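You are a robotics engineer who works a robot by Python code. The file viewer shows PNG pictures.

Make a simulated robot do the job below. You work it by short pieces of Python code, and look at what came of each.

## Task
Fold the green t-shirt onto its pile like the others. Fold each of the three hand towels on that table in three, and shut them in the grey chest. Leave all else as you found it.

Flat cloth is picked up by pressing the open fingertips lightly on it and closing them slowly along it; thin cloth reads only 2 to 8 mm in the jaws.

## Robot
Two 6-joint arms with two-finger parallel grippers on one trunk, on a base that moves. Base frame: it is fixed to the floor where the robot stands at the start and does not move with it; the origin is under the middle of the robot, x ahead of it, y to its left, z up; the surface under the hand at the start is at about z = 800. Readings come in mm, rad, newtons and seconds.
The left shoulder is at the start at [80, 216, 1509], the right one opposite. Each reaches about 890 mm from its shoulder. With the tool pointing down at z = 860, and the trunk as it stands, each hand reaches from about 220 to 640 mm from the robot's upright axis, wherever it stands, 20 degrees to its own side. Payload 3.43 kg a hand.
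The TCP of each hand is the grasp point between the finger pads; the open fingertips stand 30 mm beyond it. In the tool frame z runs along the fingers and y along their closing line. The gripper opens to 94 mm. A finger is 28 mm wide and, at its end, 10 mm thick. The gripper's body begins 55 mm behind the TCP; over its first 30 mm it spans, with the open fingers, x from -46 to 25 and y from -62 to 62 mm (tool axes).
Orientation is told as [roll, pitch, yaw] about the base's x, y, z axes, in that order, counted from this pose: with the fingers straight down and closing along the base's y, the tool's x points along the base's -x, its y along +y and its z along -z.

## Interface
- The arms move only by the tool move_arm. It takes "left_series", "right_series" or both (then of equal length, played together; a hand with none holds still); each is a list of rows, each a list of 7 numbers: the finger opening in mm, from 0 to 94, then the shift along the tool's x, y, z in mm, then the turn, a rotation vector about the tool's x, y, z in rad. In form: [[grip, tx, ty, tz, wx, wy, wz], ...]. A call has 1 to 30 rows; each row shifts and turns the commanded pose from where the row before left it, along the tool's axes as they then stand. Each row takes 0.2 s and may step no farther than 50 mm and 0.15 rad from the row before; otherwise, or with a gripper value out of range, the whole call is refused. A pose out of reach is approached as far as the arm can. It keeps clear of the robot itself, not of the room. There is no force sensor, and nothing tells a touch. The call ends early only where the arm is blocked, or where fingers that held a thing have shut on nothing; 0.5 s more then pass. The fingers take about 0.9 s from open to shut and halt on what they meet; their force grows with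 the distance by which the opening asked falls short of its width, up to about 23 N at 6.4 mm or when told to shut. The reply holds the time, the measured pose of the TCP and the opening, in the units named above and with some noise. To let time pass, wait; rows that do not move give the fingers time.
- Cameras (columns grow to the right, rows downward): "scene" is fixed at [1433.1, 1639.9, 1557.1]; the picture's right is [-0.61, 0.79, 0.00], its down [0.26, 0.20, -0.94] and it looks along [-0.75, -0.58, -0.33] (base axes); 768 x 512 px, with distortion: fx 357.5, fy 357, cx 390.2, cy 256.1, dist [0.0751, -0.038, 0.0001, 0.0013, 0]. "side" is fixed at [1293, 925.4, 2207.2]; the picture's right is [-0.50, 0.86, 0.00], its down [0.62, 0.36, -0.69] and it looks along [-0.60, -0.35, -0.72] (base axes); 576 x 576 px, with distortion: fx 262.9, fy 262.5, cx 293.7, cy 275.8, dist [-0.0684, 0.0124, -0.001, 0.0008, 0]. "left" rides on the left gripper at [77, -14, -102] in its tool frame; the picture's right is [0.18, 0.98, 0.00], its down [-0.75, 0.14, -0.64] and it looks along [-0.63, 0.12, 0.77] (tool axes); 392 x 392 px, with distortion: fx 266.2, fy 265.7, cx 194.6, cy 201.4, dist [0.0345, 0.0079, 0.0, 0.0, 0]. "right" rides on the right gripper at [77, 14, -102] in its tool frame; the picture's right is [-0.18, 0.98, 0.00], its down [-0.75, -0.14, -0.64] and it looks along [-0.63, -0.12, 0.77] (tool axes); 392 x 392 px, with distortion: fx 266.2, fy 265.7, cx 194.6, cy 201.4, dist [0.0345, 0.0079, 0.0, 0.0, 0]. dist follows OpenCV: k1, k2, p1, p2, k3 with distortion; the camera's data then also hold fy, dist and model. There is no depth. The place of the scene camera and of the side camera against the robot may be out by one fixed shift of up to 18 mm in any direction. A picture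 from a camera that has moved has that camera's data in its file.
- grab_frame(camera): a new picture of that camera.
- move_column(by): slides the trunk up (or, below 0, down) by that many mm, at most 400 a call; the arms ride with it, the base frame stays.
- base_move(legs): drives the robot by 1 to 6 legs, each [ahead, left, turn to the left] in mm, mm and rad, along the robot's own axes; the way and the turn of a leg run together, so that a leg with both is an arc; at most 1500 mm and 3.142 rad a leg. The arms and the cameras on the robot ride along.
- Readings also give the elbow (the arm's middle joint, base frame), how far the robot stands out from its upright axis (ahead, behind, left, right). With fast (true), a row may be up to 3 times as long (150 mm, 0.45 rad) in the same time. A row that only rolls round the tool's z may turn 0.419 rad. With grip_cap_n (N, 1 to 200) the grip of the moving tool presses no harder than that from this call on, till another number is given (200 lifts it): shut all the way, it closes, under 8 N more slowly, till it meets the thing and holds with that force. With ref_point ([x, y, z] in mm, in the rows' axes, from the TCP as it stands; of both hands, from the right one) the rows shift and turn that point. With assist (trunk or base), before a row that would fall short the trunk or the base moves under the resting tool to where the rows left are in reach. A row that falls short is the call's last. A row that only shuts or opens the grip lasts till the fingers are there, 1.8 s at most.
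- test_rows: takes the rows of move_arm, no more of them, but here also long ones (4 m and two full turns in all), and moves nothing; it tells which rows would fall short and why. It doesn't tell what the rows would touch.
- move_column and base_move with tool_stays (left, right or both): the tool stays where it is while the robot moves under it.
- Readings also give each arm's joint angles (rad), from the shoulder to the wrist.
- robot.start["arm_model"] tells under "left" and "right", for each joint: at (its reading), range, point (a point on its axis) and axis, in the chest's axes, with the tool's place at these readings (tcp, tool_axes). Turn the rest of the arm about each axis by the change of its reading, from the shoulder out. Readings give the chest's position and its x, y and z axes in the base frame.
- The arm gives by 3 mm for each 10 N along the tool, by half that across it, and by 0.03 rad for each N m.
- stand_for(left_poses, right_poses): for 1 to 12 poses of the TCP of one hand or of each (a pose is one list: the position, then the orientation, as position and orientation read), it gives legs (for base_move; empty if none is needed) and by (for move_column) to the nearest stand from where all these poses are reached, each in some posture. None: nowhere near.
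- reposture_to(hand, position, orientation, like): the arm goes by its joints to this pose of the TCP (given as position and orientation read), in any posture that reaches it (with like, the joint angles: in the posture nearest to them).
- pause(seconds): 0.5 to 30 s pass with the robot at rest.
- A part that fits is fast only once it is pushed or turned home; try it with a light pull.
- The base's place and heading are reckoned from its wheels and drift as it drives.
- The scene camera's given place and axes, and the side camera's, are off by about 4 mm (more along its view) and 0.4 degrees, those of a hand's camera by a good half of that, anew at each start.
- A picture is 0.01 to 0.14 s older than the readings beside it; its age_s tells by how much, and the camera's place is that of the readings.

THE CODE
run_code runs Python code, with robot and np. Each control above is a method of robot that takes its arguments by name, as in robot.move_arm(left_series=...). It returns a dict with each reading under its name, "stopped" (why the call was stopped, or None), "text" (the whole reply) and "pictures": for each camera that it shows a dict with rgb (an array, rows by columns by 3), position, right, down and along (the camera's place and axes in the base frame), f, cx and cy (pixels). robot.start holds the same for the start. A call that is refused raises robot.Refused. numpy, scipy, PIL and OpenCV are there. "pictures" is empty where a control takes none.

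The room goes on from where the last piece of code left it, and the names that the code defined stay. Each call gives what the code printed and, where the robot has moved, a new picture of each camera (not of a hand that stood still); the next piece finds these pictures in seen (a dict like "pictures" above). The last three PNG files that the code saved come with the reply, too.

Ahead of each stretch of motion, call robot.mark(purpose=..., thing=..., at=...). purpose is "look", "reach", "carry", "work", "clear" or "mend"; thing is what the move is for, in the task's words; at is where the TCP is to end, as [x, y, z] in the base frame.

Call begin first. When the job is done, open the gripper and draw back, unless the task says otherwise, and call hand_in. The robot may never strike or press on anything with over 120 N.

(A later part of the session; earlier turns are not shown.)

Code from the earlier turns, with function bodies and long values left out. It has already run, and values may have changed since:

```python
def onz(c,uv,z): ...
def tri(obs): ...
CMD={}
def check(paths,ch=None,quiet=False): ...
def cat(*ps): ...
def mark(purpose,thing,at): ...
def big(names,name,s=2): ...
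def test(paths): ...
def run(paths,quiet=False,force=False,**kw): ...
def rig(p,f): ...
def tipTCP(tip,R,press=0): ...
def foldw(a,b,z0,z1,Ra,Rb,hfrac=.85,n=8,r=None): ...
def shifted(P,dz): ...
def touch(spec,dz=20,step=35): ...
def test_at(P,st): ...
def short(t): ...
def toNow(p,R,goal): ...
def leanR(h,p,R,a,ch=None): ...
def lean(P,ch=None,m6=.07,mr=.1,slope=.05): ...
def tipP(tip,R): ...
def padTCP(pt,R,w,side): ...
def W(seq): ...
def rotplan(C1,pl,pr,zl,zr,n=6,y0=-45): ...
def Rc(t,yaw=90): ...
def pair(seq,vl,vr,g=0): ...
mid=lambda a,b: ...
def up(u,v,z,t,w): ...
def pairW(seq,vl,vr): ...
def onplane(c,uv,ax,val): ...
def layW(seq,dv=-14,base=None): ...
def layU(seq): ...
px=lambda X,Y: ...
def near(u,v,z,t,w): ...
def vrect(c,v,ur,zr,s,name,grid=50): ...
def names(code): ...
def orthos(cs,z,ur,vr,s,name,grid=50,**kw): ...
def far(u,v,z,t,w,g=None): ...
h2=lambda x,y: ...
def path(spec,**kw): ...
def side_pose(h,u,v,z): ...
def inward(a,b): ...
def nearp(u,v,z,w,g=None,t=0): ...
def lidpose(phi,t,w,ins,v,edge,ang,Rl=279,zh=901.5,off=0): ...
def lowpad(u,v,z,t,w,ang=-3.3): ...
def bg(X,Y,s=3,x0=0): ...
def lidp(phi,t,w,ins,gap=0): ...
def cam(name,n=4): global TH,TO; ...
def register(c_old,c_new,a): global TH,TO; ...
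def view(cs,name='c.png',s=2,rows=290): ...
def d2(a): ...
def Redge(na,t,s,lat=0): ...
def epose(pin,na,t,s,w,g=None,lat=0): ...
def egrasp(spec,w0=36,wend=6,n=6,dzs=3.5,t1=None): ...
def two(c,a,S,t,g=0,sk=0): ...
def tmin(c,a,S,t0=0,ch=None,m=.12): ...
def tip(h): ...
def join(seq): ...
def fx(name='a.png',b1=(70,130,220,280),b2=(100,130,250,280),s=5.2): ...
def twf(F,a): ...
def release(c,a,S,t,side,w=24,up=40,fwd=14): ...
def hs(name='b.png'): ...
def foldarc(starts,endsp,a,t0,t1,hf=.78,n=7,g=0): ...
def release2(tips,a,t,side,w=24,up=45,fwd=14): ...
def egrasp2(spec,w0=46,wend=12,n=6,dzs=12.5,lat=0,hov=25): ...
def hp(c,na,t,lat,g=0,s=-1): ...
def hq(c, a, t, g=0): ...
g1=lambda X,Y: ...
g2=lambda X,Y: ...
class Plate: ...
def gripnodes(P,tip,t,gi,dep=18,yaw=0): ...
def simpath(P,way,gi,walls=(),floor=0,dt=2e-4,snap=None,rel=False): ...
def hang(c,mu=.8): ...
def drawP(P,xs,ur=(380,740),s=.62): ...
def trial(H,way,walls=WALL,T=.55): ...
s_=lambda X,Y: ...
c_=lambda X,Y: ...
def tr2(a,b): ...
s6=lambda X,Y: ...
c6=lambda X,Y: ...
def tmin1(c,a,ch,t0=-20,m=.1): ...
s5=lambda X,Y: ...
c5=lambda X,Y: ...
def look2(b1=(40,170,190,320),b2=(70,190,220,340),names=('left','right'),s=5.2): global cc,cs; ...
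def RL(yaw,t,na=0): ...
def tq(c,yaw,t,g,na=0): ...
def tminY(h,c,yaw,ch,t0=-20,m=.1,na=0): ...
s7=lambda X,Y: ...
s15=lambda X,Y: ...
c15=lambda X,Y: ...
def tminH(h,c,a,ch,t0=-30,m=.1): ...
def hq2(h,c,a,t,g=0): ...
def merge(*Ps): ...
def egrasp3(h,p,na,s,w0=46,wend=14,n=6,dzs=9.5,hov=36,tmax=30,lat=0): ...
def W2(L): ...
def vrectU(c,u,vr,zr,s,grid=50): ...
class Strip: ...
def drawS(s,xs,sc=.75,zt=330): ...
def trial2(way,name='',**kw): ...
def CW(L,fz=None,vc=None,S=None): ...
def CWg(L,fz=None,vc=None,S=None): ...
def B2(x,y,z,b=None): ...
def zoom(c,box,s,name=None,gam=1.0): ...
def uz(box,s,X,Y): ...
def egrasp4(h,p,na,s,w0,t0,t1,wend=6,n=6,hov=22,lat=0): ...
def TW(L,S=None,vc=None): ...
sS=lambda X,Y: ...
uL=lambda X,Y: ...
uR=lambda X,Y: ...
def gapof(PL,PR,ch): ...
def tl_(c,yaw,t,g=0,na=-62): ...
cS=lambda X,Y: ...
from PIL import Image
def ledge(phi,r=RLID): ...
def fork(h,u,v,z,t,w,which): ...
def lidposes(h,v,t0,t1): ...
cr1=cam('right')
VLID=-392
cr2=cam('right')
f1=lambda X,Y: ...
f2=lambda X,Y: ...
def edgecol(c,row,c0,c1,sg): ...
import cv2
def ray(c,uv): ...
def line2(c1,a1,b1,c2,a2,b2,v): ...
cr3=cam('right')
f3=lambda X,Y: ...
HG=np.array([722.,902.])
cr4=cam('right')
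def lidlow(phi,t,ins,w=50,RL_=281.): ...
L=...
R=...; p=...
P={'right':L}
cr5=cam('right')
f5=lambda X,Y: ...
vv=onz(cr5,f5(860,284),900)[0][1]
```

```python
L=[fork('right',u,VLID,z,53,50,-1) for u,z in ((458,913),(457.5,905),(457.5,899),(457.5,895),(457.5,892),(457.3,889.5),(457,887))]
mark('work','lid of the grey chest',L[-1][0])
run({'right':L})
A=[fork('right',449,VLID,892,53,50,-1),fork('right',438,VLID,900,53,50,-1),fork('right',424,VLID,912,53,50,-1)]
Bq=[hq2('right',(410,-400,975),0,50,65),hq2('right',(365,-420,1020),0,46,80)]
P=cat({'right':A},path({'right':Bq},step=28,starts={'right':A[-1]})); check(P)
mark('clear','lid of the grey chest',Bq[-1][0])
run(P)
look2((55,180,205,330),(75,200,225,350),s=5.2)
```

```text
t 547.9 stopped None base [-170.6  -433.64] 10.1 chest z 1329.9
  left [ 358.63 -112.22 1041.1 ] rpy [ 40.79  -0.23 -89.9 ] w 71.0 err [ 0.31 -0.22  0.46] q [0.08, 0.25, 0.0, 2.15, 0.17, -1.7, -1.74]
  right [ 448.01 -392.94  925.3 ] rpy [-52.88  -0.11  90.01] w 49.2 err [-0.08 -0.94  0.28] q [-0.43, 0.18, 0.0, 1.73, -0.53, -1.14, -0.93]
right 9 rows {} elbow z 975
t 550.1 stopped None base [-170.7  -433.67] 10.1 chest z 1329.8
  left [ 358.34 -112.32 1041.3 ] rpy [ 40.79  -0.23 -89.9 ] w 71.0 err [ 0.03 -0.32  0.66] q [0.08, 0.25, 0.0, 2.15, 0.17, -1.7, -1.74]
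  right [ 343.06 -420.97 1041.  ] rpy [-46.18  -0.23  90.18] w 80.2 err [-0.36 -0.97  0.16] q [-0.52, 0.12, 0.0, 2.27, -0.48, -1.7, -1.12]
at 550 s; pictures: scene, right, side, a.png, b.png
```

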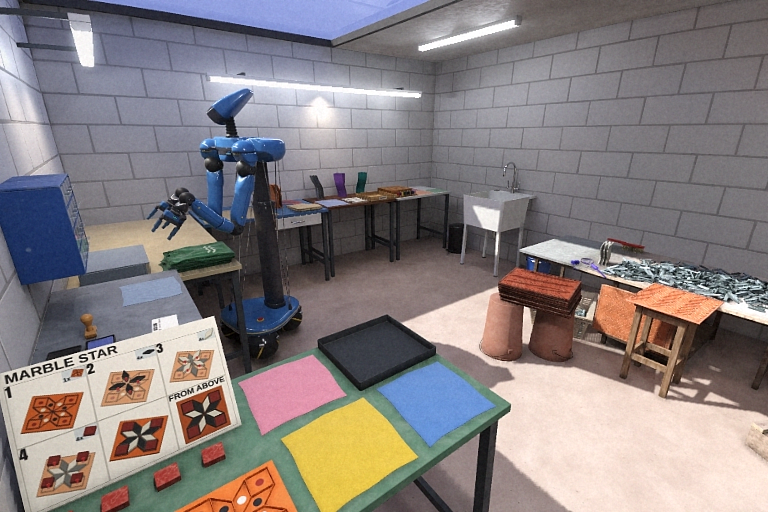

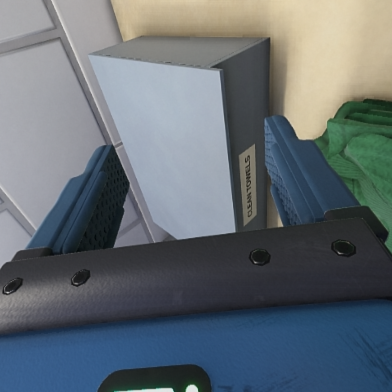

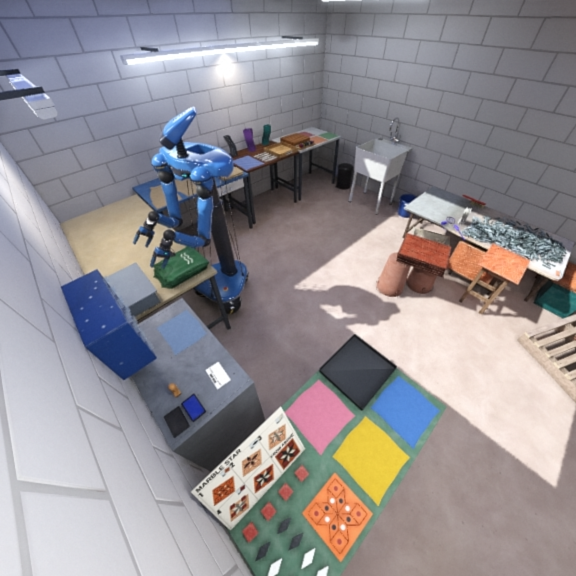

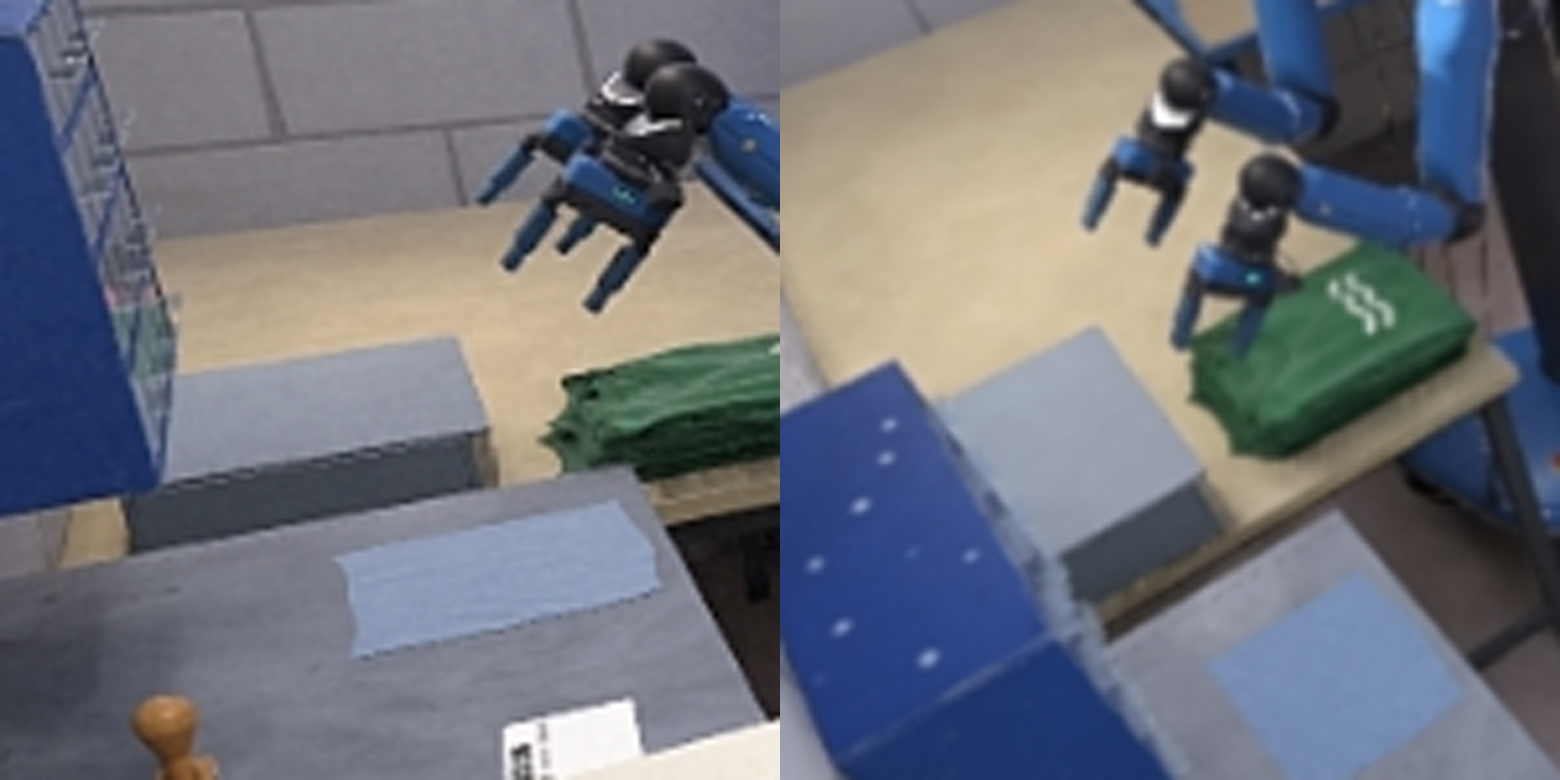

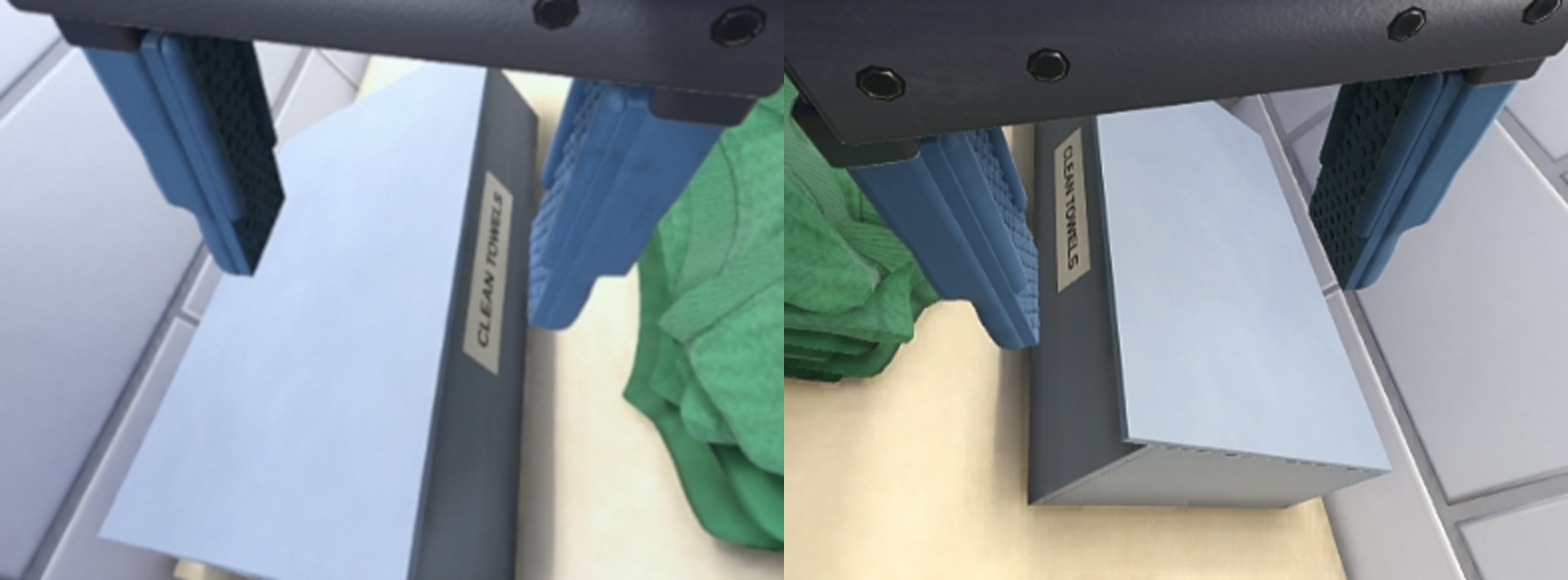

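```python
cs=cam('scene'); cc=cam('side')
st=robot.start['pictures']
def crop(a,b,s): return np.array(Image.fromarray(np.asarray(a)[b[1]:b[3],b[0]:b[2]].astype(np.uint8)).resize((int((b[2]-b[0])*s),int((b[3]-b[1])*s)),Image.BICUBIC))
b1=(50,195,250,345); b2=(55,190,255,340)
top=np.hstack([crop(st['scene']['rgb'],b1,3.9),crop(cs['rgb'],b1,3.9)]); bot=np.hstack([crop(st['side']['rgb'],b2,3.9),crop(cc['rgb'],b2,3.9)])
Image.fromarray(np.vstack([top,bot])).save('a.png')
def dif(a,b):
    a=cv2.GaussianBlur(np.asarray(a).astype(np.float32),(0,0),1); b=cv2.GaussianBlur(np.asarray(b).astype(np.float32),(0,0),1)
    b*=np.median(a,axis=(0,1))/np.median(b,axis=(0,1)); return np.clip(np.abs(a-b)*4,0,255).astype(np.uint8)
d1=dif(st['scene']['rgb'],cs['rgb']); d2=dif(st['side']['rgb'],cc['rgb'])
Image.fromarray(np.hstack([np.pad(d1,((0,64),(0,0),(0,0))),d2])).save('b.png')
```

```text
at 550 s; pictures: a.png, b.png
```

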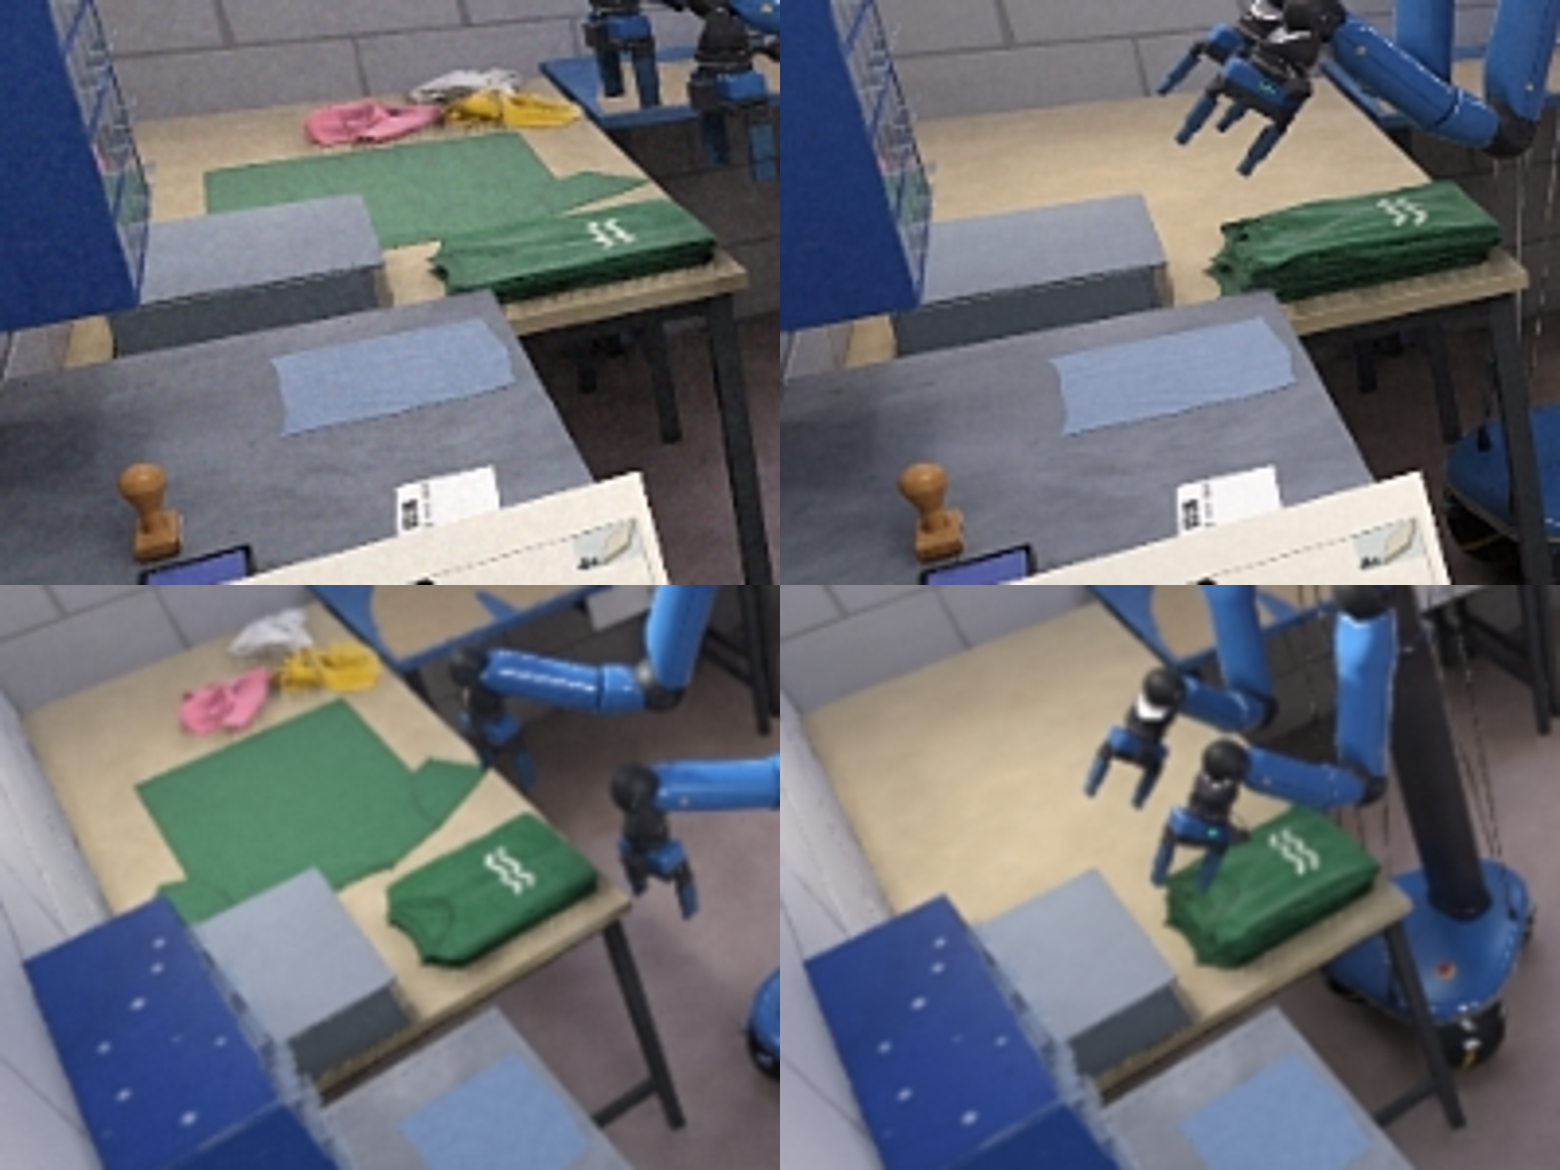

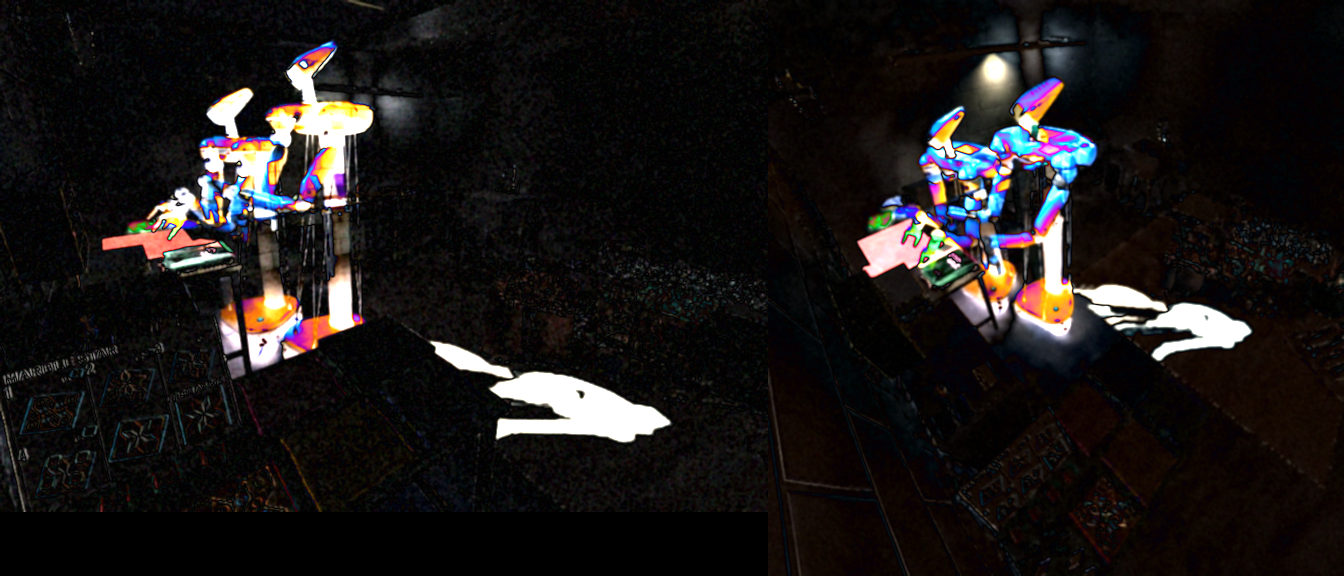

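Request:
hand_in()

```text
Handed in.
```

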